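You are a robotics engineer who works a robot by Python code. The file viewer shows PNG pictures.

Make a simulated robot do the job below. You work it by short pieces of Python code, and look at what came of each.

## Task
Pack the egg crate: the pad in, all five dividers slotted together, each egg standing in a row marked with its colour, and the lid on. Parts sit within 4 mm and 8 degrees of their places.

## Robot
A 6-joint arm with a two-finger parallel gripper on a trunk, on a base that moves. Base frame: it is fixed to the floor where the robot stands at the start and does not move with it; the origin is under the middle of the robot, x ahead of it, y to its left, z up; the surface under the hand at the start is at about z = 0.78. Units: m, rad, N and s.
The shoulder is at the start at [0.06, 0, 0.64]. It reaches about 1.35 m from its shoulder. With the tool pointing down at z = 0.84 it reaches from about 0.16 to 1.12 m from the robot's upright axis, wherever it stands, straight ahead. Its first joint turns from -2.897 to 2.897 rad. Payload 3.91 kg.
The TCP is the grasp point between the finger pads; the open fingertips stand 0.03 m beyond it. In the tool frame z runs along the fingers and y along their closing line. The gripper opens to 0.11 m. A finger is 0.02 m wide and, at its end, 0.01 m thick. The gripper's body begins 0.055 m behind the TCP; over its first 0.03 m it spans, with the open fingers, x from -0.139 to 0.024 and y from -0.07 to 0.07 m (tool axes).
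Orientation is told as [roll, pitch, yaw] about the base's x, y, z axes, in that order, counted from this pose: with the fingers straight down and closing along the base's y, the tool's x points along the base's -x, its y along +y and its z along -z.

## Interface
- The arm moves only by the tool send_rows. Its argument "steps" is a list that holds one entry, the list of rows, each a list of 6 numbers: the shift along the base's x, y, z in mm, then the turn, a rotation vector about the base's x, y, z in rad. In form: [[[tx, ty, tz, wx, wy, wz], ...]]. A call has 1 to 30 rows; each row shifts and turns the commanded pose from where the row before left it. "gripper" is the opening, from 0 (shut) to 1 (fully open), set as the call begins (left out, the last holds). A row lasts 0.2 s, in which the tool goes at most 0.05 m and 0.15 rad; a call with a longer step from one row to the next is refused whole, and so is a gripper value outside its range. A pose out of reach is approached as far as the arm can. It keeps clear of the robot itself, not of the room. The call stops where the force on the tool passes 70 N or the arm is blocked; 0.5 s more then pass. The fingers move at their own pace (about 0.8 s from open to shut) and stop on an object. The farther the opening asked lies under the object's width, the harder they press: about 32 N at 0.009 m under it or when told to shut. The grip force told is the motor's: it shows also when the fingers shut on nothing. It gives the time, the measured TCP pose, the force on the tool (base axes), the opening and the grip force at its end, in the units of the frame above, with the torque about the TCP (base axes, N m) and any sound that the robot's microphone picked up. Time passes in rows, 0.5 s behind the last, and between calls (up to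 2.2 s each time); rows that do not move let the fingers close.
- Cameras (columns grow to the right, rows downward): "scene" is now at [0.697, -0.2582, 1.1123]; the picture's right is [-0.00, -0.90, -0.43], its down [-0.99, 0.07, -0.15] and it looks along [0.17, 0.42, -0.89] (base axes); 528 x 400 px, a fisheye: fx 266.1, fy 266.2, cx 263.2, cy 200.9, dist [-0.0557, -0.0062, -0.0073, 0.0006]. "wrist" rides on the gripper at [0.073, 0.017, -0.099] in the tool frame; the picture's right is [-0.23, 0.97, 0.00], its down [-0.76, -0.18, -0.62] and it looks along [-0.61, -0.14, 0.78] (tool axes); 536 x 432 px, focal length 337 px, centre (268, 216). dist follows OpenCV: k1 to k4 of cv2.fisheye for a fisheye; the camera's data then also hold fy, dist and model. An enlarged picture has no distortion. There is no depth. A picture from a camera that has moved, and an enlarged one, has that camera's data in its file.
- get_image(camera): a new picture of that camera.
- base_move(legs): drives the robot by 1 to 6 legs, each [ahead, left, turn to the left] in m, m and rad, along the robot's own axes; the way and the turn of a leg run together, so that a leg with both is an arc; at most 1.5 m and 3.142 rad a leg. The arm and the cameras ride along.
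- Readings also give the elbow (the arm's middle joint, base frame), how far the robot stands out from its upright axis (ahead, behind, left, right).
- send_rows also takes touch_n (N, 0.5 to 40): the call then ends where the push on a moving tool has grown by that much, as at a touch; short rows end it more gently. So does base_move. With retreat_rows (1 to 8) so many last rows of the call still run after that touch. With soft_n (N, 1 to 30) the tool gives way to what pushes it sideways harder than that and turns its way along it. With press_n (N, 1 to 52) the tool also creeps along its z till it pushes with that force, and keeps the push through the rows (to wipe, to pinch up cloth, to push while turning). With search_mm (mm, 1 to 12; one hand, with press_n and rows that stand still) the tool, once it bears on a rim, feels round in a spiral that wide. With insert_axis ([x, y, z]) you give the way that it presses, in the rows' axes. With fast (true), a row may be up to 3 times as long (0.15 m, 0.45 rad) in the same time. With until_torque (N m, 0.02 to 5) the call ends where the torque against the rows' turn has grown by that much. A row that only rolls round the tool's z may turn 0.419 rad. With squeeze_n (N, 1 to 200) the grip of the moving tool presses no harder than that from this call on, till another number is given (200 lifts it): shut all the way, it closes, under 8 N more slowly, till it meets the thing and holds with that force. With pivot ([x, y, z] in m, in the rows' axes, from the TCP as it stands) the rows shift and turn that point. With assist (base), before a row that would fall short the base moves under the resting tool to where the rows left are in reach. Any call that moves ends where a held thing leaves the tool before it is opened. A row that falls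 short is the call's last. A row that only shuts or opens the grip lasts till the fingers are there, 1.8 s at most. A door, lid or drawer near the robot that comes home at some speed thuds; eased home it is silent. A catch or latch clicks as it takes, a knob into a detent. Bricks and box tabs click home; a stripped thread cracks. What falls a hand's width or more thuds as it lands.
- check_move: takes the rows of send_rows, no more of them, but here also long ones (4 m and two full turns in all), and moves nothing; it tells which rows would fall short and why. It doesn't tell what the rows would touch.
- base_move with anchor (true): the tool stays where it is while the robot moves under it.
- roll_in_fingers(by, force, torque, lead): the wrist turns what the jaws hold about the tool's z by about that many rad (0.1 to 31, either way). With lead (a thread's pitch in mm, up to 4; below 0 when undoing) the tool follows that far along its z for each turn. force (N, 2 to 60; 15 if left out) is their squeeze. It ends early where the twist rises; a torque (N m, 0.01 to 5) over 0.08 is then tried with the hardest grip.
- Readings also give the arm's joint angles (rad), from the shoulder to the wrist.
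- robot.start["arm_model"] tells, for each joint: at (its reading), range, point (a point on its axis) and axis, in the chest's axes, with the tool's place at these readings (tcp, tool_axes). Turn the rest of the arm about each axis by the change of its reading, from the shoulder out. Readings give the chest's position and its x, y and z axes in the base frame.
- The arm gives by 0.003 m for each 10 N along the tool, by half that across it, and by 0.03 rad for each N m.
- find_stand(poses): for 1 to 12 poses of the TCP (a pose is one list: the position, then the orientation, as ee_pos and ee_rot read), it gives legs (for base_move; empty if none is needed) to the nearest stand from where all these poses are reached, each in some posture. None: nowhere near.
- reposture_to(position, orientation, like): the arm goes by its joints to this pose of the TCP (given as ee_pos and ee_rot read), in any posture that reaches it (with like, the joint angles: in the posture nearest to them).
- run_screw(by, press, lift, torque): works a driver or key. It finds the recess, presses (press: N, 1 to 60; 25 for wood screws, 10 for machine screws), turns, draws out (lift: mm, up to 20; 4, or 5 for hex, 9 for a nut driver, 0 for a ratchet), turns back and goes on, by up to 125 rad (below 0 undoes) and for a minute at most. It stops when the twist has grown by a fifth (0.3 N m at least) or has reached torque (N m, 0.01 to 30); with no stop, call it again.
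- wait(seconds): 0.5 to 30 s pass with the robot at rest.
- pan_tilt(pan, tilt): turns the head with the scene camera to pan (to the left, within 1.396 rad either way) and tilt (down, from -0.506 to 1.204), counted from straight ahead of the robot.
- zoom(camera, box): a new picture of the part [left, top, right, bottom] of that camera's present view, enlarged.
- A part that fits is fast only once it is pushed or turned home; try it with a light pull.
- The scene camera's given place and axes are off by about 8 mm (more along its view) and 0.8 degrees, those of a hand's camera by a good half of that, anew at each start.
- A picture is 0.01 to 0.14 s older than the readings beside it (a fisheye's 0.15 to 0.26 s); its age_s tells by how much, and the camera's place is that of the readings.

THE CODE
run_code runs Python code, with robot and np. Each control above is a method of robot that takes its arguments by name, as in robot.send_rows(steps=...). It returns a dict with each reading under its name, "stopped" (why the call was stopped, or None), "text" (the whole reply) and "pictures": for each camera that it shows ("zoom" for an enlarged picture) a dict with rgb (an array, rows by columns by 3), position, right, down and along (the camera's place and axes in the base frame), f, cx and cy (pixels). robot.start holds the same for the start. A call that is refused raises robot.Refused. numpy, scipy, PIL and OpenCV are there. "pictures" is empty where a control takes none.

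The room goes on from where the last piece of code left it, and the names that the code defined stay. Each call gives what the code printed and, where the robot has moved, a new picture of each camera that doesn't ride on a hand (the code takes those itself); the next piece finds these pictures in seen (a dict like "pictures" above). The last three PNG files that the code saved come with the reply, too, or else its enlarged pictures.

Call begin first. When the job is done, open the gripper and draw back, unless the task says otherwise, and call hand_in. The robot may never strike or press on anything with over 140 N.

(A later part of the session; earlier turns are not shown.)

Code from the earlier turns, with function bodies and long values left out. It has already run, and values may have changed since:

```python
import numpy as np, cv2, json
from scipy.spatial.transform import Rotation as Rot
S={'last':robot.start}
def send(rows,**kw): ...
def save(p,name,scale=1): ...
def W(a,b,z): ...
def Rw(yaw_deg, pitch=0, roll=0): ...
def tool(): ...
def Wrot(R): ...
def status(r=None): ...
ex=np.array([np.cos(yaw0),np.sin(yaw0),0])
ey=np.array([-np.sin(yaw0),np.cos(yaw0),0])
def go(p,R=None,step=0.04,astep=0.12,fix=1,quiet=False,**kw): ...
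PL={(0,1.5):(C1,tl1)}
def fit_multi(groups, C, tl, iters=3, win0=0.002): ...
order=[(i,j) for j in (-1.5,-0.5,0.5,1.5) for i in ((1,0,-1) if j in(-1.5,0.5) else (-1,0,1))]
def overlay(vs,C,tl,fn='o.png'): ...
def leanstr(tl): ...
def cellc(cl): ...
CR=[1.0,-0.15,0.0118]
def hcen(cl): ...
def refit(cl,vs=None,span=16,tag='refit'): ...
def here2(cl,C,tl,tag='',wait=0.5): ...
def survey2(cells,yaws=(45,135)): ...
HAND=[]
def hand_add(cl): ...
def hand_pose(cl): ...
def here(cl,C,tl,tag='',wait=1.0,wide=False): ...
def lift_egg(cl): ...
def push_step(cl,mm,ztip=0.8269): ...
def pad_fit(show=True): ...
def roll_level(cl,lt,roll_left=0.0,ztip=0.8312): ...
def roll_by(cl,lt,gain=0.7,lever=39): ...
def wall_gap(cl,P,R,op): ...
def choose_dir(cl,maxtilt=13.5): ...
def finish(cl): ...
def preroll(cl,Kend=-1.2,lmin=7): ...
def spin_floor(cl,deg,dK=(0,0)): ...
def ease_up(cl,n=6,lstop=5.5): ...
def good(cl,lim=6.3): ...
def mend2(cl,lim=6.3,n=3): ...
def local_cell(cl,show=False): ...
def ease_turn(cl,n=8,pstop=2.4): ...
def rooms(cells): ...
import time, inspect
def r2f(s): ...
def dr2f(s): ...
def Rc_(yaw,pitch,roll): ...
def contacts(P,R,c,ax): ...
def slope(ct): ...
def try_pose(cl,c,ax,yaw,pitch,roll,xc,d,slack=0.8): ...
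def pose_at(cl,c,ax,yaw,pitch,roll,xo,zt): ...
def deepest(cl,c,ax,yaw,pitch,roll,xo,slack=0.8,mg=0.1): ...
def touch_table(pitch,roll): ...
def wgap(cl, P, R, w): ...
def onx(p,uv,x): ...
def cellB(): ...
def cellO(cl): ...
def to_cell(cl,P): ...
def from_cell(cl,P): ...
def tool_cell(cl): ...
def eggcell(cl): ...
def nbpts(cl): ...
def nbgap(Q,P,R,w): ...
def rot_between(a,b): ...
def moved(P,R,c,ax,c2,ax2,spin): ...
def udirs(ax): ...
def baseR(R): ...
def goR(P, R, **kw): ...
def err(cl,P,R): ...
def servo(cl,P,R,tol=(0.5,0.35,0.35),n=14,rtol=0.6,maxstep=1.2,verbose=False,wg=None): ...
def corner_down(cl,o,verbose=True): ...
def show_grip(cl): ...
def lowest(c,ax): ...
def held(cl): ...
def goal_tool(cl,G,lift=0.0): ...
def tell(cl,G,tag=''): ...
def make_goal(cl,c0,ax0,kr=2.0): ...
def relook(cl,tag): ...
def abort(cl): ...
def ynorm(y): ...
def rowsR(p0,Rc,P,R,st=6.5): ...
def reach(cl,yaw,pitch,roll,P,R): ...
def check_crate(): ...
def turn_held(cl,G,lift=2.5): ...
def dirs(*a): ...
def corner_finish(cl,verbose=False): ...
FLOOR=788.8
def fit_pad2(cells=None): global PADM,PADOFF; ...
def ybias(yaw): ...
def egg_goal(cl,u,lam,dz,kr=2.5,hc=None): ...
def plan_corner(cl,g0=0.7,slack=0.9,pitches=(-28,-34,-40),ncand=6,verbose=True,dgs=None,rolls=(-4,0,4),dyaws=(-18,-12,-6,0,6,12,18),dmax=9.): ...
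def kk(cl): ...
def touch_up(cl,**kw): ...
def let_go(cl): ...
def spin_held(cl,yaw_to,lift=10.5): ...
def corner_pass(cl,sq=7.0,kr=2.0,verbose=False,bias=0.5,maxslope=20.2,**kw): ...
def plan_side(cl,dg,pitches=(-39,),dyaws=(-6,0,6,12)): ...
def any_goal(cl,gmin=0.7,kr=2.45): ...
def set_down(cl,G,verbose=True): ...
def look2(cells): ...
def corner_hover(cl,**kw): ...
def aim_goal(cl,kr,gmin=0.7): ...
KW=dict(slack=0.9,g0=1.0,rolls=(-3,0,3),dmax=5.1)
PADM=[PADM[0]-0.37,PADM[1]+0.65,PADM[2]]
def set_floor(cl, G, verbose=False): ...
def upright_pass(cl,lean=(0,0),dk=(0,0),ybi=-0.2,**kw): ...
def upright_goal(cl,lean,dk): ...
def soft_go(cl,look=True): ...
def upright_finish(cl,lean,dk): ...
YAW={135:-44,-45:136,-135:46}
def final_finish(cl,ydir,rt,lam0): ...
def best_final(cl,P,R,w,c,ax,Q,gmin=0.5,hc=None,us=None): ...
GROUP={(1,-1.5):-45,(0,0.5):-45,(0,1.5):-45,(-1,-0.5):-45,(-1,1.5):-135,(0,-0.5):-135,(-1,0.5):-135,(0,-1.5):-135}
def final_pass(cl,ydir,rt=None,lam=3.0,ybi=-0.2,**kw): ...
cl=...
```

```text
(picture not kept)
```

```python
_tool=tool; _TC={}
def tool():
    if _TC.get('r') is not S['r']: _TC['r']=S['r']; _TC['v']=_tool()
    return _TC['v'][0].copy(),_TC['v'][1].copy()
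def fz(r): 
    m=r.get('mean force'); return m[2] if m is not None and np.ndim(m) else r['contact_force'][2]
def line_up(cl,G,lift,tol):
    for i in range(16):
        P2,R2=goal_tool(cl,G,lift); c,ax,P,R=held(cl); loc=(c-2.5*ax-P)@R; e=(P2+R2@loc)-(P+R@loc); rv=Rot.from_matrix(R2@R.T).as_rotvec(); an=np.degrees(np.hypot(*rv[:2])); er=e[:2]@G['u']
        if np.hypot(*e[:2])<tol+0.2+0.01*i and abs(er)<tol+0.01*i and -0.8<e[2]<0.45 and an<0.55: break
        g=0.7 if i<2 else 0.5; d=e*g; d=d*min(1,1.0/np.linalg.norm(d)); rv=rv*g*(an>0.45); d=d-np.cross(rv,R@loc)
        send([list(cellB().T@d)+list(cellB().T@rv),[0]*6,[0]*6],touch_n=2.5)
def feel_floor(cl,G):
    f0=fz(send([[0]*6]*4))
    for i in range(14):
        r=send([[0,0,-0.35,0,0,0]]+[[0]*6]*4); c,ax,P,R=held(cl); df=fz(r)-f0; lo=lowest(c,ax)
        if df>0.8 or lo<788.2: break
    K=(c-2.5*ax)[:2]-G['hc']; print('     contact low %.2f dF %.1f K'%(lo,df),np.round(K,2),'w',r['grip_width']); return lo+0.03*df,K@G['u']
def set_down2(cl,G):
    rt=G['kr']; G['kr']=max(rt-1.3,0); line_up(cl,G,0.9,0.6); z0,k0=feel_floor(cl,G); G['floor']=z0; G['dz']=0; G['kr']=rt
    for k in range(4):
        send([list(cellB().T@np.r_[G['u']*(G['kr']-k0)*0.5,1.0])+[0,0,0],[0]*6,[0]*6]); line_up(cl,G,0.8,0.28); z1,k0=feel_floor(cl,G)
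        if z1-z0>0.14: G['kr']=k0-(z1-z0)/0.78-0.3; print('     on the rim')
        elif k0<G['kr']-0.45 and k<2: print('     short')
        else: break
    G['kr']=k0; tell(cl,G,'down')
def let_go(cl):
    G=S['G']; c,ax,P,R=held(cl); K=(c-2.5*ax)[:2]-G['hc']
    assert np.hypot(*K)<3.6 and lowest(c,ax)<790,'not at the goal'
    w=S['r']['grip_width']*1000; g=wgap(cl,P,R,w+2.8+3.3); assert g>0.1,g
    op=3.3+np.clip(2*(g-0.8),0,1.4); PL[cl]=hand_pose(cl)
    send([[0]*6]*4,gripper=(w+op)/110)
    r=send([[0,0,1.5,0,0,0]]*3+[[0,0,4,0,0,0]]*7,touch_n=2.5); assert not r['stopped']
    C,tl=PL[cl]; C=C.copy(); C[2]=0.812
    P=C.copy(); P[2]=0.89; tp,Rt=tool(); goR(P,Rw(ynorm(Wrot(Rt)[0])),gripper=0.5)
    PL[cl]=here(cl,C,tl,'free',wait=1.0,wide=True); save(np.zeros((8,8,3),np.uint8),'o.png')
def final_finish(cl,ydir,rt,lam0):
    c,ax,P,R=held(cl); hc=hcen(cl)-cellc(cl)+ybias(Wrot(baseR(R))[0]); w=S['r']['grip_width']*1000; Q=nbpts(cl); Q=Q[Q[:,2]>822]; u=dirs(ydir)[0]; best=None
    for lam in (lam0,lam0+1,lam0+2.5,lam0+5):
        for spin in range(-15,16,3):
            g=9
            for k_ in (rt,max(rt-1.3,0)):
                c2,a2=egg_goal(cl,u,lam,0,kr=k_,hc=hc); c2[2]+=788.6-lowest(c2,a2); P2,R2=moved(P,R,c,ax,c2,a2,spin); g=min(g,wgap(cl,P2,R2,w+2.8+(3.3 if k_==rt else 0.6)))
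            sc=min(g,1.3)-0.02*abs(spin)
            if g>=0.65 and (best is None or sc>best[0]) and nbgap(Q,P2,R2,w+6)>1.5: best=(sc,g,dict(lam=lam,dz=0,u=u,spin=spin,hc=hc,kr=rt,floor=FLOOR))
        if best: break
    if best is None: print('   no release pose'); return False
    G=S['G']=best[2]; print('   goal lean',G['lam'],'spin',G['spin'],'gap',round(best[1],1)); G['kr']=max(rt-1.3,0)
    if not turn_held(cl,G,lift=2.0): return False
    dev,dc,e=relook(cl,'turned')
    if dev>1.5 or dc>0.9:
        relook(cl,'again')
        if not turn_held(cl,G,lift=2.0): return False
    G['kr']=rt; set_down2(cl,G); let_go(cl); return True
goR(W(0,0,0.905),Rw(90)); goR(W(0,0,0.905),Rw(0))
for cl in [(0,1.5),(-1,-0.5)]: plan_side(cl,135,(-39,),(-12,-6,0,6,12))
final_pass((-1,-0.5),-45,rt=2.0,lam=2.3)
```

```text
(0, 1.5) slope 17.4 yaw 327 pitch -39 roll 3 xc -5.0 d 2.5 w 39.1 gap 1.0 nb 10.7 | final lean 3.0 dz 0.0 dir -45 spin 166 gap 1.9
(-1, -0.5) slope 17.9 yaw 303 pitch -39 roll -3 xc -6.0 d 2.5 w 39.1 gap 1.1 nb 6.2 | final lean 3.0 dz 0.0 dir -45 spin -166 gap 2.0
===== (-1, -0.5) to -45
   before (-1, -0.5) off [2.7 3. ] pole [ 5.3 -1.7] z 812.2 lean [-6.3 11.5] = 13.2 fit 0.1 score 9.4
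(-1, -0.5) slope 17.6 yaw 303 pitch -39 roll 0 xc -6.0 d 2.5 w 39.2 gap 1.0 nb 7.1 | final lean 3.0 dz 0.0 dir -45 spin -167 gap 1.6
   hover err [ 0.1 -0.2 -0. ] [ 0.1  0.1 -0.4]
   rest K [-1.03  2.19] rt 2.0 dir -57
   clamp F [ 0.3 -0.8  0.2] w 0.0346 0.0346
   lifted (-1, -0.5) off [2.2 2.4] pole [ 5.1 -2.7] z 814.2 lean [-7.  12.3] = 14.3 fit 0.08 score 7.5 in tool [15.9  0.3 41. ] w 0.0346
   model width 38.7 read 34.6 slope 18.5 s [12.4 13. ] gap 2.7
   path gap 3.3 nb 10.1 rows 9
   raised (-1, -0.5) off [ 3.8 -0.5] pole [ 4.1 -1.3] z 823.2 lean [-0.8  2. ] = 2.2 fit 0.09 score 8.6 in tool [15.8  0.5 40.8] w 0.0346
      dev 0.7 deg 0.6 mm fit 0.10
   spin 192 gap 8.9 nb 8.6 every row is in reach
W [-48.5 -30.9 866.8] ypr [135.97 -26.66   1.39] F [-0.3  0.4 -1.8] T [-0.01 -0.01  0.  ] w 0.0346 ff 6.5 stop None 
   spun (-1, -0.5) off [ 3.1 -0.4] pole [2.1 0.1] z 822.6 lean [ 2.2 -1.3] = 2.6 fit 0.1 score 8.5 in tool [15.5  0.3 41.8] w 0.0346
      dev 0.7 deg 0.9 mm fit 0.10
   goal lean 2.3 spin 0 gap 2.5
   path gap 3.9 nb 13.1 rows 2
   turned (-1, -0.5) off [ 3.9 -0.4] pole [3.4 0.4] z 814.0 lean [ 1.3 -1.9] = 2.3 fit 0.09 score 7.9 in tool [15.4  0.3 41.7] w 0.0346
      dev 0.1 deg 0.2 mm fit 0.08
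     contact low 788.64 dF 1.0 K [ 0.95 -0.99] w 0.0346
     contact low 788.63 dF 3.7 K [ 1.44 -0.98] w 0.0346
   down lean [ 1.2 -1.9] K [ 1.44 -0.98] over floor -0.04 gap(open) 2.1 w 34.6 Fz 3.5
   free (-1, -0.5) off [ 5.5 -1.7] pole [3.5 0.5] z 812.1 lean [ 5.  -5.3] = 7.3 fit 0.06 score 8.7
True K now [ 1.71 -1.43] 219
at 6131 s; pictures: scene, o.png
```

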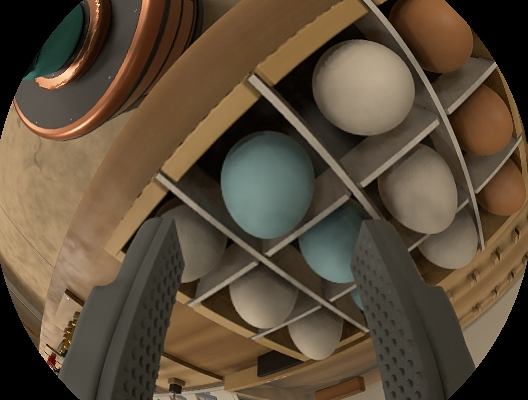

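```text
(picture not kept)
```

```python
def feel_floor(cl,G):
    f0=S['f0']=fz(send([[0]*6]*4))
    for i in range(16):
        r=send([[0,0,-0.3,0,0,0]]+[[0]*6]*4); c,ax,P,R=held(cl); df=fz(r)-f0; lo=lowest(c,ax)
        if df>0.7 or lo<788.2 or ('z0' in G and lo<G['z0']+0.06): break
    K=(c-2.5*ax)[:2]-G['hc']; print('     contact low %.2f dF %.1f K'%(lo,df),np.round(K,2),'w',r['grip_width']); return lo+0.02*df,K@G['u']
def set_down2(cl,G):
    rt=G['kr']; G['kr']=max(rt-1.3,0); line_up(cl,G,0.9,0.5); z0,k0=feel_floor(cl,G); G['floor']=G['z0']=z0; G['dz']=0; G['kr']=rt
    for k in range(4):
        send([list(cellB().T@np.r_[G['u']*(G['kr']-k0)*0.5,1.0])+[0,0,0],[0]*6,[0]*6]); line_up(cl,G,0.8,0.28); z1,k0=feel_floor(cl,G)
        if z1-z0>0.14: G['kr']=k0-(z1-z0)/0.78-0.3; print('     on the rim')
        elif k0<G['kr']-0.4 and k<2: print('     short')
        else: break
    for i in range(8):
        if fz(S['r'])-S['f0']<1.7: break
        send([[0,0,0.15,0,0,0]]+[[0]*6]*4)
    G['kr']=k0; tell(cl,G,'down')
final_pass((0,1.5),-45,rt=1.65,lam=2.2)
plan_side((1,-1.5),-45,(-34,),(-6,0,6,12)); final_pass((1,-1.5),-45,lam=2.2)
```

```text
===== (0, 1.5) to -45
   before (0, 1.5) off [-1.5  0.8] pole [ 3.8 -0.8] z 812.1 lean [-12.9   3.8] = 13.6 fit 0.08 score 10.0
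(0, 1.5) slope 17.6 yaw 327 pitch -39 roll 3 xc -5.0 d 2.5 w 39.1 gap 1.1 nb 10.8 | final lean 3.0 dz 0.0 dir -45 spin 166 gap 1.9
   hover err [-0.8 -0.2 -0.6] [ 0.2  0.  -0.2]
   rest K [-3.09 -0.62] rt 1.65 dir -29
   clamp F [-0.1 -0.3  0.6] w 0.0354 0.0354
   lifted (0, 1.5) off [-0.4  0.5] pole [ 5.2 -1.2] z 815.1 lean [-13.6   4.1] = 14.4 fit 0.08 score 6.2 in tool [15.8  0.1 40.7] w 0.0354
   model width 38.9 read 35.4 slope 18.0 s [12.7 12.2] gap 2.8
   path gap 3.1 nb 12.5 rows 9
   raised (0, 1.5) off [ 0.  -0.1] pole [ 0.7 -0.5] z 822.8 lean [-1.7  0.8] = 1.9 fit 0.08 score 8.7 in tool [15.9  0.  40.7] w 0.0354
      dev 0.1 deg 0.4 mm fit 0.09
   spin 166 gap 8.8 nb 10.7 every row is in reach
W [  3.7  80.8 866.3] ypr [135.91 -27.2   -0.74] F [ 0.3  0.3 -1. ] T [-0.02 -0.05  0.  ] w 0.0354 ff 5.8 stop None 
   spun (0, 1.5) off [0.5 0.8] pole [-0.2  1.4] z 822.5 lean [ 1.7 -1.5] = 2.3 fit 0.08 score 7.9 in tool [15.6 -0.1 41.3] w 0.0354
      dev 0.3 deg 0.8 mm fit 0.08
   goal lean 2.2 spin 0 gap 2.3
   path gap 4.3 nb 11.6 rows 2
   turned (0, 1.5) off [1.9 1.1] pole [1.  1.6] z 815.2 lean [ 2.2 -1. ] = 2.4 fit 0.08 score 7.5 in tool [15.4 -0.  41.2] w 0.0354
      dev 0.1 deg 0.1 mm fit 0.08
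     contact low 788.53 dF 1.1 K [0.46 0.13] w 0.0354
     contact low 788.54 dF 2.4 K [ 0.74 -0.74] w 0.0354
     short
     contact low 788.51 dF 2.6 K [ 1.66 -1.56] w 0.0354
   down lean [ 2.  -1.2] K [ 1.24 -1.32] over floor -0.00 gap(open) 2.4 w 35.4 Fz 0.2
   free (0, 1.5) off [ 4.5 -0.2] pole [ 2.2 -0.3] z 812.1 lean [5.5 0.2] = 5.5 fit 0.06 score 7.9
True K now [ 2.6  -1.19] 215
(1, -1.5) slope 16.5 yaw 135 pitch -34 roll 3 xc -4.0 d 3.0 w 39.5 gap 1.2 nb 13.1 | final lean 3.0 dz 0.0 dir -45 spin -1 gap 1.6
===== (1, -1.5) to -45
   before (1, -1.5) off [7.5 0.3] pole [3.4 1.9] z 812.0 lean [10.  -3.9] = 10.8 fit 0.08 score 9.3
(1, -1.5) slope 17.1 yaw 135 pitch -34 roll 3 xc -4.0 d 3.0 w 39.5 gap 1.2 nb 13.1 | final lean 3.0 dz 0.0 dir -45 spin -1 gap 1.6
   hover err [0.2 1.  0.4] [-0.2 -0.1  0.4]
   rest K [ 2.54 -1.5 ] rt 2.7 dir -31
   clamp F [-0.5 -1.7  0.6] w 0.036 0.036
   lifted (1, -1.5) off [6.  0.7] pole [2.  2.6] z 815.4 lean [ 9.6 -4.6] = 10.7 fit 0.09 score 7.0 in tool [15.6  0.1 39.5] w 0.036
   model width 39.6 read 36.0 slope 16.5 s [11.3 11.1] gap 3.1
   goal lean 2.2 spin -9 gap 1.2
   path gap 2.5 nb 9.0 rows 9
   turned (1, -1.5) off [6.  1.5] pole [5.1 1.9] z 814.5 lean [ 2.1 -1.1] = 2.4 fit 0.09 score 7.4 in tool [15.6  0.1 39.5] w 0.036
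      dev 0.1 deg 0.0 mm fit 0.08
     contact low 788.64 dF 3.4 K [ 1.44 -1.73] w 0.036
     contact low 788.67 dF 0.9 K [ 2.04 -1.21] w 0.036
   down lean [ 2.1 -1.2] K [ 2.04 -1.21] over floor -0.04 gap(open) 1.2 w 36.0 Fz 0.7
   free (1, -1.5) off [7.2 0.5] pole [5.  1.7] z 812.1 lean [ 5.4 -3.1] = 6.2 fit 0.07 score 9.2
True K now [ 2.42 -1.36] 178
at 6251 s; pictures: scene, o.png
```

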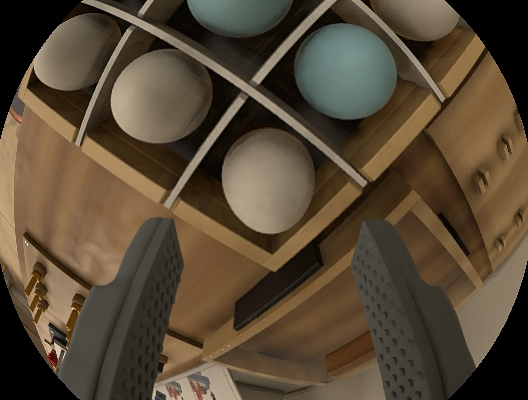

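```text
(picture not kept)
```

```python
t0=time.time(); old={c_:kk(c_) for c_ in PL}; check_crate()
go(W(0,0,0.90),Rw(0),fix=0,quiet=True,gripper=0.8)
GV=survey2(order); print({c_:np.round(kk(c_)-old[c_],1).tolist() for c_ in sorted(PL)}); print(time.time()-t0)
```

```text
crate [ 2.5843  0.0468 -0.0183] size 0.05 n 42 res 0.14
   crate moved [0.03 0.12] 0.06 deg
(-1, -1.5) lean [-9.8 -0.6] = 9.8 | in crate [-3.2  0.6] = 3.3 | K [-2.6 -0.7] 2.7 fit 0.07
(-1, -0.5) lean [ 4.2 -7.7] = 8.8 | in crate [ 2.6 -1.6] = 3.1 | K [ 1.4 -2. ] 2.43 fit 0.07
(-1, 0.5) lean [-8.1  5.4] = 9.8 | in crate [-2.8  3.9] = 4.8 | K [-2.6  1.8] 3.22 fit 0.06
(-1, 1.5) lean [2.3 7.3] = 7.7 | in crate [-1.9  0.5] = 2.0 | K [-3.2 -1.8] 3.7 fit 0.12
(0, -1.5) lean [-5.6  6.8] = 8.9 | in crate [-1.6  3.7] = 4.0 | K [-1.5  1.6] 2.19 fit 0.06
(0, -0.5) lean [-7.2  5.6] = 9.2 | in crate [-2.5  3.8] = 4.6 | K [-2.4  1.9] 3.03 fit 0.07
(0, 0.5) lean [ 5.3 -2.6] = 6.0 | in crate [ 3.1 -0.4] = 3.1 | K [ 1.5 -1.3] 2.02 fit 0.06
(0, 1.5) lean [ 5.7 -0.1] = 5.7 | in crate [ 4.  -0.1] = 4.0 | K [ 2.3 -1.3] 2.63 fit 0.07
(1, -1.5) lean [ 5.1 -3.4] = 6.2 | in crate [ 3.5 -0.8] = 3.6 | K [ 2.2 -1.5] 2.67 fit 0.08
(1, -0.5) lean [-8.8  5.1] = 10.2 | in crate [-2.8  2.9] = 4.0 | K [-2.5  1.1] 2.74 fit 0.08
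(1, 0.5) lean [-6.2  9.1] = 11.1 | in crate [-2.3  4. ] = 4.6 | K [-2.5  1.8] 3.03 fit 0.07
(1, 1.5) lean [-5.3  9.2] = 10.7 | in crate [-1.5  5. ] = 5.3 | K [-1.9  2.8] 3.36 fit 0.07
{(-1, -1.5): [-0.6, -0.7], (-1, -0.5): [-0.1, -0.4], (-1, 0.5): [-0.4, 0.1], (-1, 1.5): [-2.8, -4.6], (0, -1.5): [-0.5, -0.2], (0, -0.5): [-0.5, -0.3], (0, 0.5): [0.4, 0.6], (0, 1.5): [-0.0, 0.1], (1, -1.5): [0.1, 0.0], (1, -0.5): [-0.2, 0.4], (1, 0.5): [0.1, 0.9], (1, 1.5): [-0.0, 0.8]}
336.4518961906433
at 6325 s; pictures: scene, o.png
```

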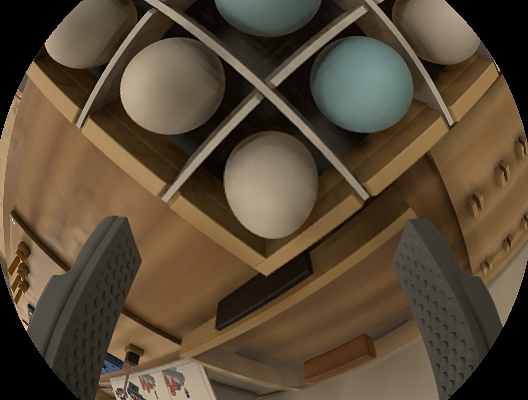

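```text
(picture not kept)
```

```python
PADM=[PADM[0]-0.3,PADM[1]+0.1,PADM[2]]; PADOFF=np.array(PADM)-np.array(CR)
cl=(-1,1.5)
for vs in GV[cl]: refit(cl,vs,span=24)
C,tl,e=fit_multi(GV[cl],*PL[cl],iters=3,win0=0.002); PL[cl]=(C,tl); print(leanstr(tl),np.round(kk(cl),2),e)
overlay(GV[cl][0],*PL[cl])
goR(W(0,0,0.905),Rw(90)); goR(W(0,0,0.905),Rw(0))
GROUP.update({(1,1.5):-135,(1,0.5):-135,(1,-0.5):-45,(-1,0.5):-135,(0,-0.5):-135,(-1,-1.5):135,(0,-1.5):135,(-1,-0.5):-45,(-1,1.5):-135})
KW=dict(slack=0.8,g0=0.9,rolls=(-3,0,3),dmax=6.1); GMIN=1.1
plan_side((1,1.5),135,(-39,),(-12,-6,0,6)); plan_side((1,0.5),135,(-39,),(-12,-6,0,6))
```

```text
refit (-1, 1.5) off [-1.6 -1.5] pole [4.3 1.3] z 811.9 lean [-14.1  -6.8] = 15.8 fit 0.07 score 9.9
   refit (-1, 1.5) off [-2.2 -1.8] pole [3.4 0.6] z 812.0 lean [-13.5  -5.8] = 14.8 fit 0.06 score 8.1
[-13.7  -6.3] = 15.2 [-3.13 -1.77] 0.07570679040210476
(1, 1.5) slope 15.9 yaw 309 pitch -39 roll -3 xc -4.0 d 4.0 w 40.0 gap 1.0 nb 4.6 | final lean 3.0 dz 0.0 dir -135 spin 97 gap 1.2
(1, 0.5) slope 18.4 yaw 309 pitch -39 roll -3 xc -4.0 d 2.5 w 39.1 gap 1.1 nb 6.1 | final lean 3.0 dz 0.0 dir -135 spin 103 gap 1.7
at 6330 s; pictures: scene, o.png
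```

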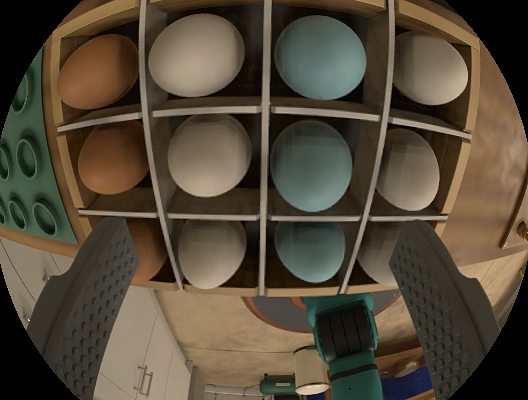

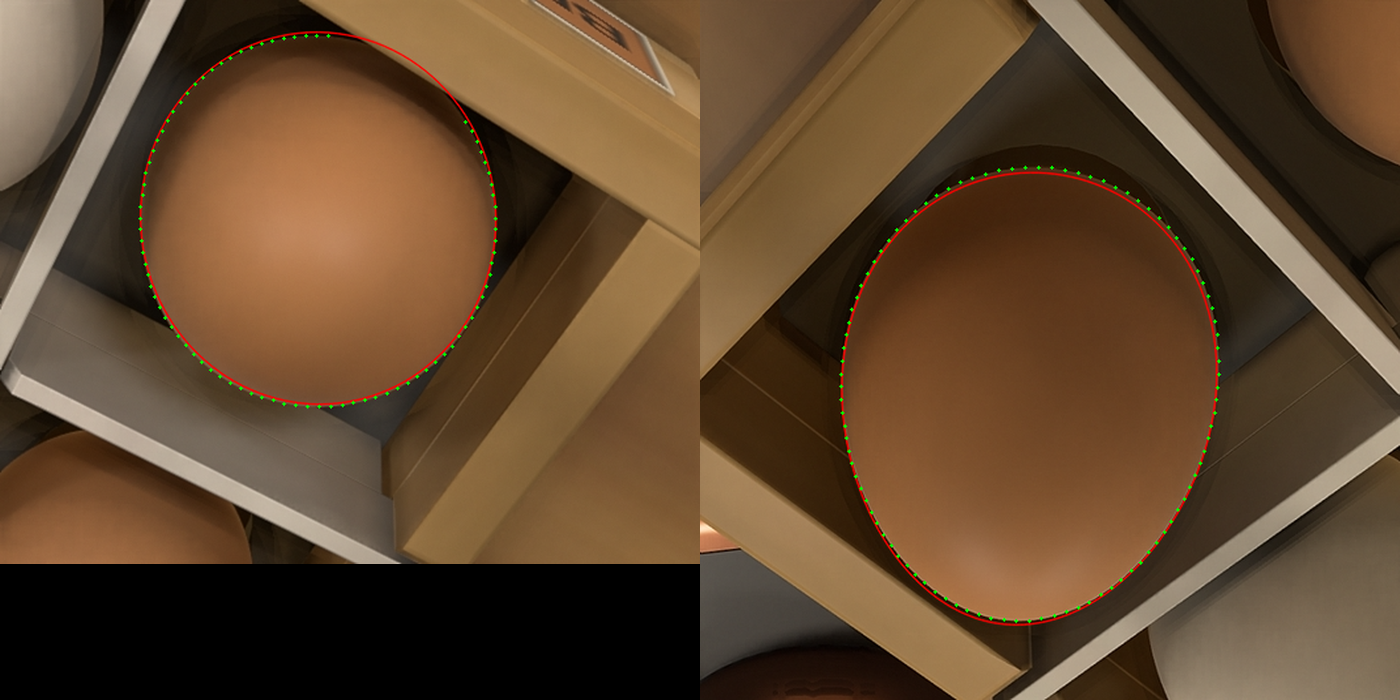

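```python
cl=(-1,1.5); o=plan_side(cl,-135,(-30,-35,-39),(-12,-6,0,6))
assert o is not None and o['sl']<17
ok=final_pass(cl,-135,rt=2.5,lam=2.2)
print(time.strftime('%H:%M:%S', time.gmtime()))
```

```text
(-1, 1.5) slope 17.1 yaw 39 pitch -35 roll -3 xc -5.0 d 3.0 w 39.4 gap 1.2 nb 8.1 | final lean 3.0 dz 0.0 dir -135 spin 1 gap 1.5
Traceback (most recent call last):
  File "code269", line 2, in <module>
    assert o is not None and o['sl']<17
           ^^^^^^^^^^^^^^^^^^^^^^^^^^^^
AssertionError
at 6330 s; pictures: scene
```

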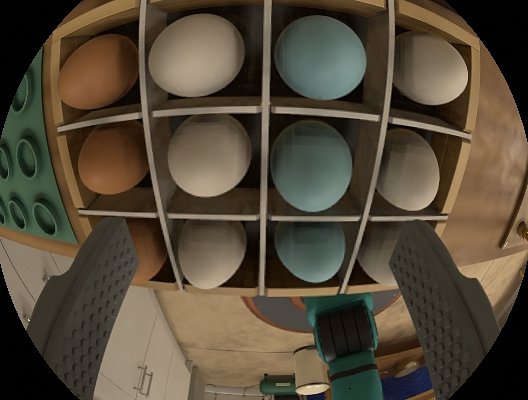

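```python
ok=final_pass(cl,-135,rt=2.5,lam=2.2)
```

```text
===== (-1, 1.5) to -135
   before (-1, 1.5) off [-1.6 -1.6] pole [4.2 1.1] z 812.0 lean [-14.1  -6.5] = 15.7 fit 0.06 score 9.8
(-1, 1.5) slope 17.2 yaw 39 pitch -35 roll -3 xc -5.0 d 3.0 w 39.4 gap 1.1 nb 8.0 | final lean 3.0 dz 0.0 dir -135 spin 1 gap 1.4
   hover err [-0.2 -0.5 -0.8] [-0.1 -0.2 -0. ]
   rest K [-2.96 -1.75] rt 2.5 dir -149
   clamp F [ 0.2 -0.4  0.2] w 0.0357 0.0357
   lifted (-1, 1.5) off [-0.7 -1.2] pole [4.7 1.4] z 814.5 lean [-13.2  -6.2] = 14.8 fit 0.04 score 6.9 in tool [14.  -0.  40.3] w 0.0357
   model width 39.6 read 35.7 slope 16.6 s [11.  11.7] gap 2.7
   goal lean 2.2 spin 3 gap 1.2
   path gap 2.7 nb 10.8 rows 10
   turned (-1, 1.5) off [ 0.2 -0.5] pole [ 1.  -0.2] z 814.9 lean [-2.  -0.7] = 2.1 fit 0.05 score 7.5 in tool [14.  -0.1 40.2] w 0.0357
      dev 0.4 deg 0.1 mm fit 0.05
     contact low 788.56 dF 3.4 K [-1.42 -0.68] w 0.0357
     contact low 788.66 dF 3.5 K [-2.9  -1.57] w 0.0357
   down lean [-2.  -0.9] K [-3.29 -1.47] over floor 0.05 gap(open) 1.2 w 35.7 Fz 0.4
   free (-1, 1.5) off [-0.4 -2.7] pole [0.  0.2] z 812.1 lean [-1.1 -7. ] = 7.1 fit 0.04 score 9.9
True K now [-2.34 -2.91] 250
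at 6389 s; pictures: scene, o.png
```

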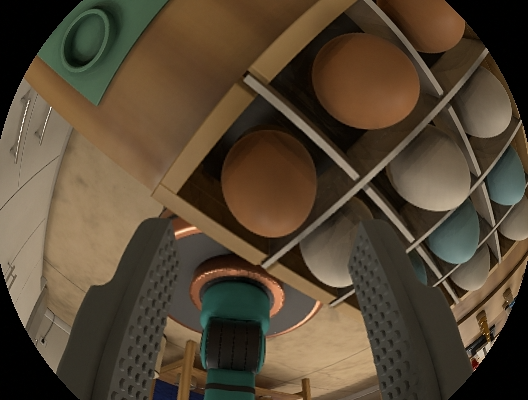

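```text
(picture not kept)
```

```python
def sweep(items):
    for cl,rt in items:
        c,ax=eggcell(cl); an=np.degrees(np.arctan2(ax[1],ax[0])); dg=45+90*np.round((an-45)/90)
        if dg==225: dg=-135
        y=ynorm(Wrot(tool()[1])[0]); tp,_=tool()
        if abs(y)>100: goR(np.r_[tp[:2],0.9],Rw(np.sign(y)*60))
        o=plan_side(cl,dg,(-39,) if dg!=-135 else (-35,),(-12,-6,0,6,12))
        if o is None or o['sl']>19: print('skip',cl); continue
        if not final_pass(cl,GROUP[cl],rt=rt,lam=2.2): return False
    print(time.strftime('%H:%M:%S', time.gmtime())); return True
sweep([((1,1.5),2.4),((1,0.5),2.4),((1,-0.5),2.2)])
```

```text
(1, 1.5) slope 15.9 yaw 309 pitch -39 roll -3 xc -4.0 d 4.0 w 40.0 gap 1.0 nb 4.6 | final lean 3.0 dz 0.0 dir -135 spin 97 gap 1.2
===== (1, 1.5) to -135
   before (1, 1.5) off [0.2 5.4] pole [2.1 1.7] z 812.2 lean [-4.7  8.9] = 10.2 fit 0.09 score 9.2
(1, 1.5) slope 15.2 yaw 309 pitch -39 roll -3 xc -4.0 d 4.0 w 40.2 gap 1.0 nb 4.7 | final lean 3.0 dz 0.0 dir -135 spin 97 gap 1.4
   hover err [-0.3  0.7  0.2] [-0.   0.3 -0. ]
   rest K [-1.41  2.69] rt 2.4 dir -145
   clamp F [ 1.1 -0.3  0.5] w 0.0365 0.0365
   lifted (1, 1.5) off [0.1 5.3] pole [1.9 1.3] z 814.9 lean [-4.3  9.6] = 10.6 fit 0.08 score 6.6 in tool [16.5  0.6 36.8] w 0.0365
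   model width 40.3 read 36.5 slope 15.0 s [9.5 9.3] gap 2.5
   path gap 2.8 nb 8.2 rows 7
   raised (1, 1.5) off [0.4 1.5] pole [1.7 0.7] z 822.6 lean [-3.   1.9] = 3.6 fit 0.1 score 7.8 in tool [16.7  0.5 37.1] w 0.0365
      dev 1.4 deg 0.4 mm fit 0.10
   spin 98 gap 6.1 nb 4.9 every row is in reach
W [ 54.2  80.9 863.8] ypr [ 46.14 -30.9   -0.29] F [-0.7 -0.2 -0.2] T [0.01 0.01 0.  ] w 0.0365 ff 7.9 stop None 
   spun (1, 1.5) off [1.9 0.9] pole [2.8 2.3] z 823.0 lean [-2.3 -3.4] = 4.1 fit 0.06 score 8.3 in tool [16.3  0.3 38. ] w 0.0365
      dev 1.4 deg 1.0 mm fit 0.07
   goal lean 2.2 spin 6 gap 1.0
   path gap 2.3 nb 13.0 rows 5
   turned (1, 1.5) off [1.1 2.5] pole [1.8 3. ] z 814.8 lean [-1.7 -1.2] = 2.1 fit 0.07 score 8.0 in tool [16.1  0.3 37.8] w 0.0365
      dev 0.3 deg 0.3 mm fit 0.07
     contact low 788.56 dF 0.9 K [-1.61  0.03] w 0.0365
     contact low 788.55 dF 0.3 K [-2.34 -1.24] w 0.0363
   down lean [-1.8 -1.3] K [-2.34 -1.24] over floor -0.03 gap(open) 1.0 w 36.3 Fz -0.2
   free (1, 1.5) off [4.6 2.4] pole [-0.4  1.4] z 812.0 lean [12.1  2.3] = 12.4 fit 0.07 score 10.0
True K now [ 2.18 -0.13] 210
(1, 0.5) slope 18.4 yaw 309 pitch -39 roll -3 xc -4.0 d 2.5 w 39.1 gap 1.1 nb 6.1 | final lean 3.0 dz 0.0 dir -135 spin 103 gap 1.7
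===== (1, 0.5) to -135
   before (1, 0.5) off [1.6 5.4] pole [3.1 0.7] z 812.2 lean [-3.6 11.3] = 12.0 fit 0.1 score 9.0
(1, 0.5) slope 18.1 yaw 309 pitch -39 roll -3 xc -4.0 d 2.5 w 39.3 gap 1.1 nb 6.9 | final lean 3.0 dz 0.0 dir -135 spin 97 gap 1.9
   hover err [ 1.7 -0.2 -0. ] [-0.   0.2  0.2]
   rest K [-1.    2.62] rt 2.4 dir -149
   clamp F [0.7 0.1 0.1] w 0.0352 0.0352
   lifted (1, 0.5) off [1.6 5.3] pole [3.2 0.4] z 815.5 lean [-3.9 11.8] = 12.5 fit 0.09 score 7.7 in tool [17.2  0.4 39.1] w 0.0352
   model width 39.2 read 35.2 slope 18.6 s [11.  12.3] gap 3.4
   path gap 4.3 nb 9.2 rows 8
   raised (1, 0.5) off [1.6 0.6] pole [ 2.4 -0.2] z 822.3 lean [-1.9  2. ] = 2.8 fit 0.1 score 8.8 in tool [17.3  0.3 39.2] w 0.0352
      dev 0.5 deg 0.3 mm fit 0.10
   spin 99 gap 7.1 nb 6.4 every row is in reach
W [ 56.   24.3 865.8] ypr [ 46.1  -29.18   2.13] F [ 0.2 -0.2 -0.7] T [0.04 0.01 0.  ] w 0.0352 ff 6.7 stop None 
   spun (1, 0.5) off [2.3 1. ] pole [3.3 1.9] z 822.8 lean [-2.5 -2.2] = 3.3 fit 0.06 score 8.9 in tool [16.9  0.2 40. ] w 0.0352
      dev 1.0 deg 1.1 mm fit 0.06
   goal lean 2.2 spin 0 gap 1.9
   path gap 3.2 nb 11.6 rows 2
   turned (1, 0.5) off [1.9 0.8] pole [2.6 1.2] z 813.7 lean [-1.7 -0.8] = 1.9 fit 0.08 score 8.5 in tool [16.7  0.1 39.8] w 0.0352
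      dev 0.6 deg 0.5 mm fit 0.08
     contact low 788.61 dF 1.2 K [-1.39 -0.43] w 0.0348
     contact low 788.65 dF 0.9 K [-1.27 -1.4 ] w 0.0351
     short
     contact low 788.62 dF 2.3 K [-2.02 -1.03] w 0.0351
   down lean [-1.7 -1.1] K [-2.34 -1.85] over floor 0.12 gap(open) 2.1 w 35.1 Fz 1.6
   free (1, 0.5) off [0.6 0.6] pole [2.3 2.3] z 812.1 lean [-4.3 -4.2] = 6.0 fit 0.06 score 10.0
True K now [-2.11 -1.62] 250
(1, -0.5) slope 16.4 yaw 315 pitch -39 roll 3 xc -3.0 d 3.5 w 39.7 gap 1.0 nb 9.7 | final lean 3.0 dz 0.0 dir -45 spin 172 gap 1.4
===== (1, -0.5) to -45
   before (1, -0.5) off [1.1 3.6] pole [4.6 1.4] z 812.2 lean [-8.6  5.4] = 10.2 fit 0.09 score 9.6
(1, -0.5) slope 16.3 yaw 315 pitch -39 roll 3 xc -3.0 d 3.5 w 39.8 gap 1.1 nb 9.6 | final lean 3.0 dz 0.0 dir -45 spin 172 gap 1.3
   hover err [ 0.5 -0.6  0.2] [0.2 0.3 0. ]
   rest K [-2.24  1.1 ] rt 2.2 dir -34
   clamp F [-0.  -0.8  1. ] w 0.0367 0.0363
   lifted (1, -0.5) off [1.9 4.1] pole [6.1 1.7] z 814.5 lean [-10.    5.9] = 11.7 fit 0.07 score 6.8 in tool [17.5 -0.  38.4] w 0.0363
   model width 39.3 read 36.3 slope 17.5 s [11.2 11.2] gap 2.9
   path gap 3.8 nb 13.5 rows 8
   raised (1, -0.5) off [ 3.1 -0.2] pole [ 4.1 -1. ] z 823.2 lean [-2.3  1.9] = 2.9 fit 0.1 score 8.9 in tool [17.7  0.3 38.6] w 0.0363
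      dev 1.2 deg 0.3 mm fit 0.10
   spin 178 gap 8.4 nb 10.3 every row is in reach
W [ 61.6 -31.1 865.6] ypr [135.91 -29.72   0.28] F [-0.6 -0.  -1.3] T [-0.01 -0.03  0.06] w 0.0362 ff 6.2 stop None 
   spun (1, -0.5) off [ 2.1 -0.3] pole [1.  0.4] z 822.9 lean [ 2.7 -1.9] = 3.3 fit 0.08 score 7.5 in tool [17.3  0.2 39.3] w 0.0362
      dev 0.8 deg 0.9 mm fit 0.08
   goal lean 2.2 spin -3 gap 1.3
   path gap 2.6 nb 8.0 rows 3
   turned (1, -0.5) off [4.4 1.7] pole [3.6 2.2] z 813.9 lean [ 1.8 -1.2] = 2.2 fit 0.1 score 7.3 in tool [17.1  0.2 39.1] w 0.0362
      dev 0.3 deg 0.3 mm fit 0.10
     contact low 788.62 dF 1.1 K [ 1.04 -0.28] w 0.0362
     contact low 788.62 dF 0.9 K [ 1.97 -0.78] w 0.0362
   down lean [ 1.9 -1.3] K [ 1.97 -0.78] over floor -0.02 gap(open) 0.9 w 36.2 Fz 1.2
   free (1, -0.5) off [5.9 1.7] pole [4.2 1.6] z 812.1 lean [4.1 0.3] = 4.1 fit 0.07 score 8.8
True K now [ 2.4  -0.36] 243
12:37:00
at 6584 s; pictures: scene, o.png
```

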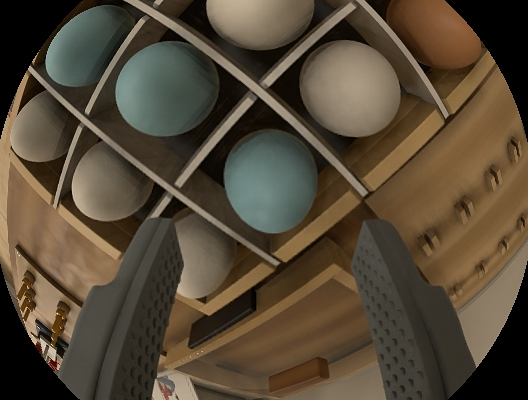

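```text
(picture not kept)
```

```python
cl=(1,1.5); GROUP[cl]=-45; goR(W(0.03,0.03,0.905),Rw(60))
o1=plan_side(cl,-45,(-39,),(0,6,12,18)); goR(W(0.03,0.03,0.905),Rw(0)); o2=plan_side(cl,45,(-28,-32),(-3,0,6))
def sweep(items):
    for cl,rt in items:
        c,ax=eggcell(cl); an=np.degrees(np.arctan2(ax[1],ax[0])); dg=45+90*np.round((an-45)/90)
        if dg==225: dg=-135
        y=ynorm(Wrot(tool()[1])[0]); tp,_=tool()
        if abs(y)>100: goR(np.r_[tp[:2],0.9],Rw(np.sign(y)*60))
        o=plan_side(cl,dg,(-39,) if dg!=-135 else (-35,),(-12,-6,0,6,12))
        if o is None or o['sl']>19: print('skip',cl); continue
        if not final_pass(cl,GROUP[cl],rt=rt,lam=2.7): return False
    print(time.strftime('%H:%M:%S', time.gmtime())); return True
sweep([((-1,0.5),2.3),((0,-0.5),2.2)])
```

```text
(1, 1.5) slope 21.0 yaw 147 pitch -39 roll 3 xc -6.0 d 2.5 w 39.0 gap 0.9 nb 11.2 | final lean 3.0 dz 0.0 dir -45 spin -19 gap 1.6
(1, 1.5) slope 19.8 yaw 222 pitch -28 roll -3 xc -6.0 d 2.0 w 38.8 gap 1.5 nb 10.9 | final lean 3.0 dz 0.0 dir -45 spin -91 gap 1.2
(-1, 0.5) slope 17.2 yaw 309 pitch -39 roll 3 xc -5.0 d 2.5 w 39.1 gap 1.0 nb 9.7 | final lean 3.0 dz 0.0 dir -135 spin 94 gap 2.0
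===== (-1, 0.5) to -135
   before (-1, 0.5) off [0.1 2.2] pole [3.7 0.2] z 812.2 lean [-8.6  5. ] = 10.0 fit 0.09 score 9.8
(-1, 0.5) slope 16.8 yaw 309 pitch -39 roll 3 xc -4.0 d 3.0 w 39.5 gap 1.1 nb 10.2 | final lean 3.0 dz 0.0 dir -135 spin 99 gap 1.3
   hover err [-0.4 -0.3 -1.1] [-0.1  0.1  0.1]
   rest K [-2.27  1.65] rt 2.3 dir -130
   clamp F [ 0.3  0.2 -0.3] w 0.0361 0.0361
   lifted (-1, 0.5) off [0.2 1.5] pole [ 3.5 -1.2] z 814.6 lean [-7.9  6.3] = 10.2 fit 0.04 score 7.0 in tool [16.7 -0.3 38.9] w 0.0361
   model width 39.5 read 36.1 slope 16.9 s [11.  11.6] gap 2.8
   path gap 3.6 nb 14.1 rows 7
   raised (-1, 0.5) off [ 1.9 -0.8] pole [ 3.  -1.4] z 823.8 lean [-2.6  1.3] = 2.9 fit 0.06 score 8.4 in tool [16.8  0.2 39. ] w 0.0361
      dev 1.1 deg 0.6 mm fit 0.06
   spin 95 gap 8.5 nb 8.4 every row is in reach
W [-56.7  22.3 865.2] ypr [ 45.63 -30.86   1.15] F [ 0.5  0.4 -0.9] T [ 0.02 -0.03  0.04] w 0.0361 ff 8.0 stop None 
   spun (-1, 0.5) off [ 3.1 -0.6] pole [4.1 0.6] z 822.6 lean [-2.3 -3.1] = 3.9 fit 0.04 score 8.2 in tool [16.4  0.  39.9] w 0.0361
      dev 1.4 deg 1.0 mm fit 0.05
   goal lean 2.7 spin 0 gap 1.4
   path gap 2.9 nb 5.2 rows 2
   turned (-1, 0.5) off [ 2.8 -0.7] pole [2.9 0.2] z 815.1 lean [-0.3 -2.1] = 2.2 fit 0.06 score 7.9 in tool [16.2  0.  39.6] w 0.0361
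      dev 1.1 deg 0.4 mm fit 0.05
     contact low 788.49 dF 0.8 K [-0.63 -0.89] w 0.0361
     contact low 788.50 dF 0.3 K [-2.4  -1.66] w 0.0361
   down lean [-1.6 -2.1] K [-2.4  -1.66] over floor -0.01 gap(open) 1.8 w 36.1 Fz -0.8
   free (-1, 0.5) off [ 1.  -2.6] pole [ 0.8 -0.1] z 812.1 lean [ 0.4 -6.1] = 6.1 fit 0.07 score 10.0
True K now [-1.89 -2.83] 200
(0, -0.5) slope 18.2 yaw 315 pitch -39 roll 3 xc -4.0 d 2.5 w 39.1 gap 1.2 nb 5.6 | final lean 3.0 dz 0.0 dir -135 spin 88 gap 1.8
===== (0, -0.5) to -135
   before (0, -0.5) off [1.2 3.1] pole [4.4 0.8] z 812.2 lean [-7.7  5.6] = 9.5 fit 0.09 score 9.7
(0, -0.5) slope 17.0 yaw 315 pitch -39 roll 3 xc -4.0 d 3.0 w 39.6 gap 0.9 nb 5.1 | final lean 3.0 dz 0.0 dir -135 spin 88 gap 1.4
   hover err [-0.2 -0.7 -0.6] [-0.   0.2 -0.1]
   rest K [-2.19  1.55] rt 2.2 dir -129
   clamp F [-0.2  0.6 -0.6] w 0.0371 0.0371
   lifted (0, -0.5) off [1.2 2.4] pole [ 4.6 -0.1] z 814.5 lean [-8.3  6.1] = 10.4 fit 0.04 score 6.1 in tool [17.1 -0.6 38.8] w 0.0371
   model width 39.3 read 37.1 slope 17.7 s [11.  11.9] gap 2.7
   path gap 3.6 nb 7.3 rows 7
   raised (0, -0.5) off [3.8 0.3] pole [ 5.1 -0. ] z 823.2 lean [-3.1  0.7] = 3.2 fit 0.08 score 8.5 in tool [17.3  0.3 39. ] w 0.0371
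      dev 1.8 deg 0.7 mm fit 0.08
   spin 89 gap 8.1 nb 5.9 every row is in reach
W [  1.2 -32.4 866. ] ypr [ 45.77 -30.73   1.15] F [ 0.4 -0.8 -0.2] T [-0.01 -0.    0.01] w 0.037 ff 4.9 stop None 
   spun (0, -0.5) off [4.2 0.4] pole [5.2 1.6] z 823.8 lean [-2.4 -2.8] = 3.7 fit 0.03 score 8.5 in tool [16.9  0.1 39.8] w 0.037
      dev 1.4 deg 0.7 mm fit 0.03
   goal lean 2.7 spin -3 gap 1.3
   path gap 2.7 nb 8.1 rows 3
   turned (0, -0.5) off [2.9 0.6] pole [3.1 1.4] z 814.7 lean [-0.5 -2. ] = 2.1 fit 0.07 score 8.2 in tool [16.7  0.1 39.4] w 0.037
      dev 1.5 deg 0.5 mm fit 0.06
     contact low 788.39 dF 1.1 K [-1.28 -0.92] w 0.037
     contact low 788.37 dF 1.1 K [-0.71 -1.42] w 0.037
     short
     contact low 788.37 dF 0.6 K [-1.76 -1.46] w 0.0367
   down lean [-1.6 -2.4] K [-1.76 -1.46] over floor -0.04 gap(open) 1.2 w 36.7 Fz 1.9
   free (0, -0.5) off [ 3.  -1.7] pole [2.5 1.4] z 812.1 lean [ 1.2 -7.5] = 7.6 fit 0.07 score 9.9
True K now [-0.88 -2.84] 220
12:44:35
at 6709 s; pictures: scene, o.png
```

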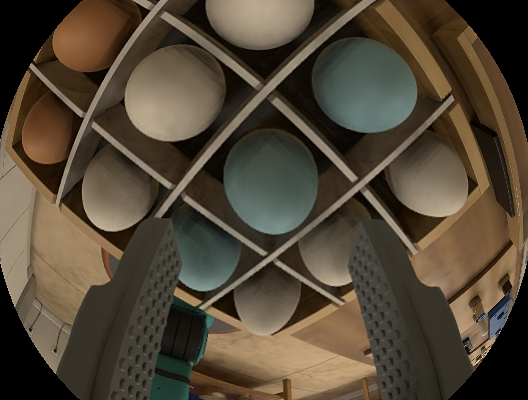

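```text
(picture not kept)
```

```python
cl=(1,1.5); goR(W(0.03,0.03,0.905),Rw(0)); print(eggcell(cl)); KW0=dict(KW)
KW=dict(slack=0.6,g0=0.6,rolls=(-9,-6,-3,0),dmax=6.6); GMIN=0.3
for g_ in (135,-135):
    GROUP[cl]=g_; plan_side(cl,45,(-28,-30),(-3,0,3))
GROUP[cl]=-45; KW['rolls']=(0,3,6,9); plan_side(cl,-45,(-39,),(6,12,18,24))
KW=KW0; GMIN=1.1
PADM=[PADM[0],PADM[1]-0.35,PADM[2]]; PADOFF=np.array(PADM)-np.array(CR)
GROUP[(-1,-1.5)]=135; GROUP[(0,-1.5)]=135
```

```text
(array([  3.6809,   1.2949, 812.018 ]), array([0.2124, 0.0365, 0.9765]))
(1, 1.5) slope 18.1 yaw 222 pitch -30 roll -6 xc -6.0 d 2.0 w 38.9 gap 0.8 nb 10.1 | final lean 3.0 dz 0.0 dir 135 spin 95 gap 2.5
(1, 1.5) slope 18.1 yaw 222 pitch -30 roll -6 xc -6.0 d 2.0 w 38.9 gap 0.8 nb 10.1 | final lean 3.0 dz 0.0 dir -135 spin -174 gap 2.4
(1, 1.5) slope 20.0 yaw 141 pitch -39 roll 6 xc -5.0 d 2.0 w 38.9 gap 0.7 nb 13.5 | final lean 3.0 dz 0.0 dir -45 spin -15 gap 2.0
at 6711 s; pictures: scene
```

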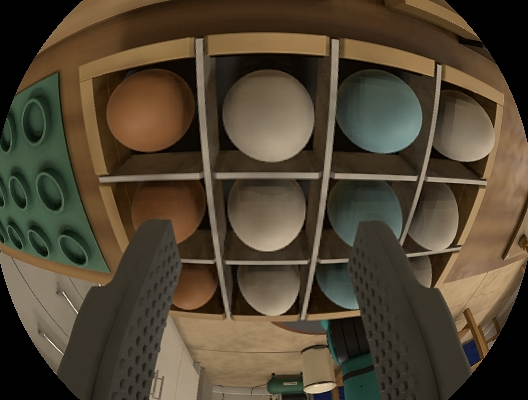

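```python
P=PL[cl][0].copy(); P[2]=0.89; goR(P,Rw(-138),gripper=0.5); PL[cl]=here(cl,*PL[cl],'now',1.2)
c,ax=eggcell(cl); Q=nbpts(cl); Q=Q[Q[:,2]>822]; L=[]
for yaw in (219,222,225,228):
    for pitch in (-28,-31):
        for roll in (-12,-9,-6,-3,0):
            for xc in np.arange(-8,-1.9,1.0):
                best=None
                for d in np.arange(0,7,0.4):
                    t=try_pose(cl,c,ax,yaw,pitch,roll,xc,d,slack=0.55)
                    if t is None or t[1]<0.5: break
                    best=(t,d)
                if best:
                    t,d=best; ct=contacts(t[2],t[3],c,ax); s_=[(k[1]-c)@ax for k in ct]; L.append((round(t[0],1),yaw,pitch,roll,xc,round(d,1),np.round(s_,1).tolist(),t))
L.sort(key=lambda x:x[0]); n=0
for l in L:
    if reach(cl,l[1],l[2],l[3],l[7][2],l[7][3]): print(l[:7]); n+=1
    if n>5: break
```

```text
now (1, 1.5) off [4.7 1.7] pole [0.2 1. ] z 812.2 lean [10.9  1.6] = 11.1 fit 0.12 score 8.1
(np.float64(16.5), 222, -31, 0, np.float64(-5.0), np.float64(5.2), [7.0, 11.5])
(np.float64(16.8), 219, -31, 0, np.float64(-6.0), np.float64(5.2), [7.3, 11.5])
(np.float64(17.1), 225, -28, 0, np.float64(-4.0), np.float64(4.8), [7.1, 11.9])
(np.float64(17.1), 225, -31, 0, np.float64(-4.0), np.float64(4.8), [7.1, 11.9])
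(np.float64(17.3), 225, -31, 0, np.float64(-3.0), np.float64(4.8), [7.0, 11.7])
(np.float64(17.5), 222, -31, 0, np.float64(-4.0), np.float64(4.4), [7.7, 12.1])
at 6717 s; pictures: scene, 20507_zoom.png, 20509_zoom.png
```

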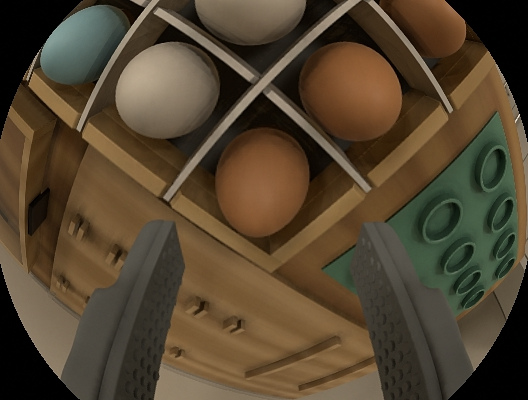

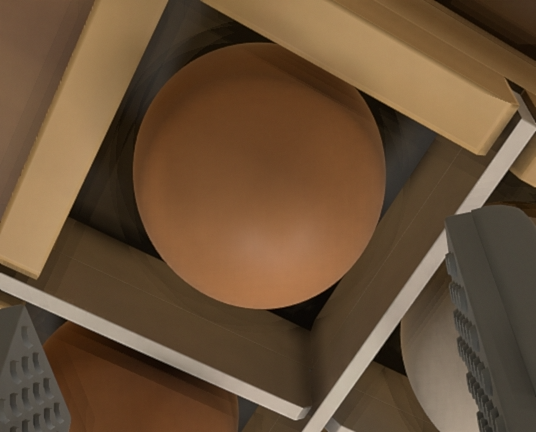

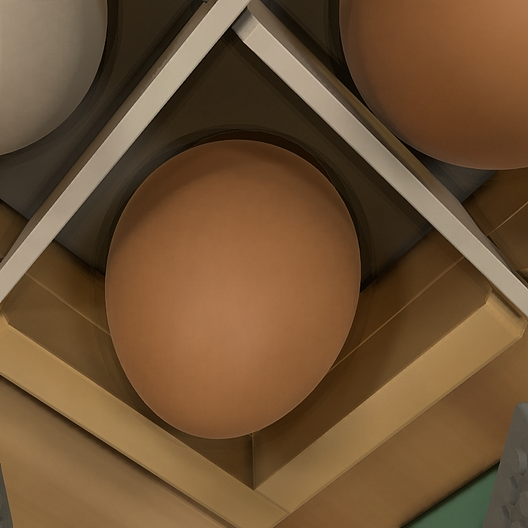

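```python
GROUP[cl]=-135; KW=dict(slack=0.6,g0=0.55,rolls=(-6,-3,0),dmax=6.1); GMIN=0.6
o=plan_side(cl,45,(-31,),(-6,-3,0))
assert o['sl']<18
ok=final_pass(cl,-135,rt=1.9,lam=3.0,ybi=0.0)
KW=KW0; GMIN=1.1
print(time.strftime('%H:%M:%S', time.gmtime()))
```

```text
(1, 1.5) slope 18.5 yaw 225 pitch -31 roll -6 xc -5.0 d 1.5 w 38.8 gap 1.0 nb 10.7 | final lean 3.0 dz 0.0 dir -135 spin -176 gap 2.6
Traceback (most recent call last):
  File "code275", line 3, in <module>
    assert o['sl']<18
           ^^^^^^^^^^
AssertionError
at 6717 s; pictures: scene
```

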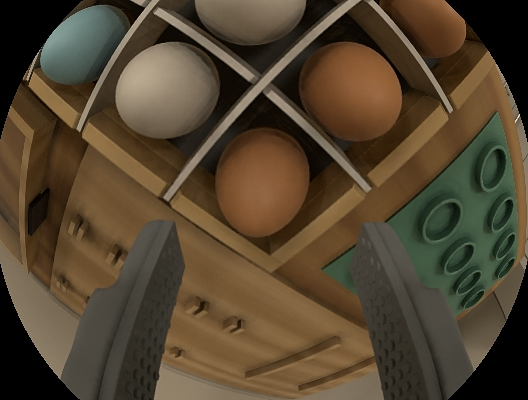

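```python
def fin_gap(cl,t,c,ax,ydir,lam,kr=1.9):
    hc=hcen(cl)-cellc(cl); u=dirs(ydir)[0]; c2,a2=egg_goal(cl,u,lam,0.1,kr=kr,hc=hc); R1=moved(t[2],t[3],c,ax,c2,a2,0)[1]; s0=YAW[ydir]+89-np.degrees(np.arctan2(R1[1,1],R1[0,1]))
    return round(max(wgap(cl,*moved(t[2],t[3],c,ax,c2,a2,s0+s),t[4]+2.4) for s in range(-15,16,3)),1)
L=[]
for yaw in (219,222,225):
    for roll in (-6,-3,0):
        for xc in (-7,-6,-5,-4):
            for d in np.arange(2,5.6,0.5):
                t=try_pose(cl,c,ax,yaw,-31,roll,xc,d,slack=0.55)
                if t is None or t[1]<0.5: break
                if t[0]<18.2: L.append((round(t[0],1),yaw,roll,xc,d,round(t[1],1),[fin_gap(cl,t,c,ax,-135,l) for l in (3,5.5,8)],t))
L.sort(key=lambda x:x[0])
for l in L[:16]: print([float(v) if np.isscalar(v) else list(map(float,v)) for v in l[:7]])
```

```text
[16.8, 222.0, 0.0, -5.0, 5.0, 0.6, [-1.2, -1.0, -0.7]]
[17.1, 219.0, 0.0, -6.0, 5.0, 0.6, [-0.8, -0.6, -0.3]]
[17.3, 222.0, 0.0, -4.0, 4.5, 0.5, [-1.1, -0.7, -0.5]]
[17.5, 222.0, 0.0, -5.0, 4.5, 0.9, [-0.8, -0.5, -0.2]]
[17.5, 225.0, 0.0, -4.0, 4.5, 0.7, [-1.3, -0.9, -0.6]]
[17.7, 219.0, 0.0, -6.0, 4.5, 0.9, [-0.7, -0.4, 0.0]]
[17.8, 222.0, -3.0, -6.0, 3.5, 0.6, [0.8, 1.1, 1.2]]
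[17.8, 225.0, -6.0, -5.0, 2.0, 0.5, [2.3, 2.5, 2.1]]
[17.9, 219.0, 0.0, -5.0, 4.0, 0.9, [-0.4, -0.2, 0.0]]
[17.9, 222.0, -6.0, -6.0, 2.0, 0.6, [2.5, 2.2, 1.9]]
[17.9, 222.0, -3.0, -5.0, 3.0, 0.7, [0.8, 1.2, 1.5]]
[18.0, 222.0, 0.0, -4.0, 4.0, 0.9, [-0.8, -0.5, -0.1]]
[18.1, 219.0, -3.0, -6.0, 3.0, 0.7, [1.1, 1.5, 1.4]]
[18.1, 225.0, -3.0, -4.0, 3.0, 0.9, [0.7, 0.9, 1.0]]
[18.2, 219.0, 0.0, -7.0, 5.0, 0.5, [-0.7, -0.4, -0.1]]
[18.2, 222.0, 0.0, -5.0, 4.0, 1.2, [-0.6, -0.4, -0.0]]
at 6717 s; pictures: none, as the robot has not moved
```

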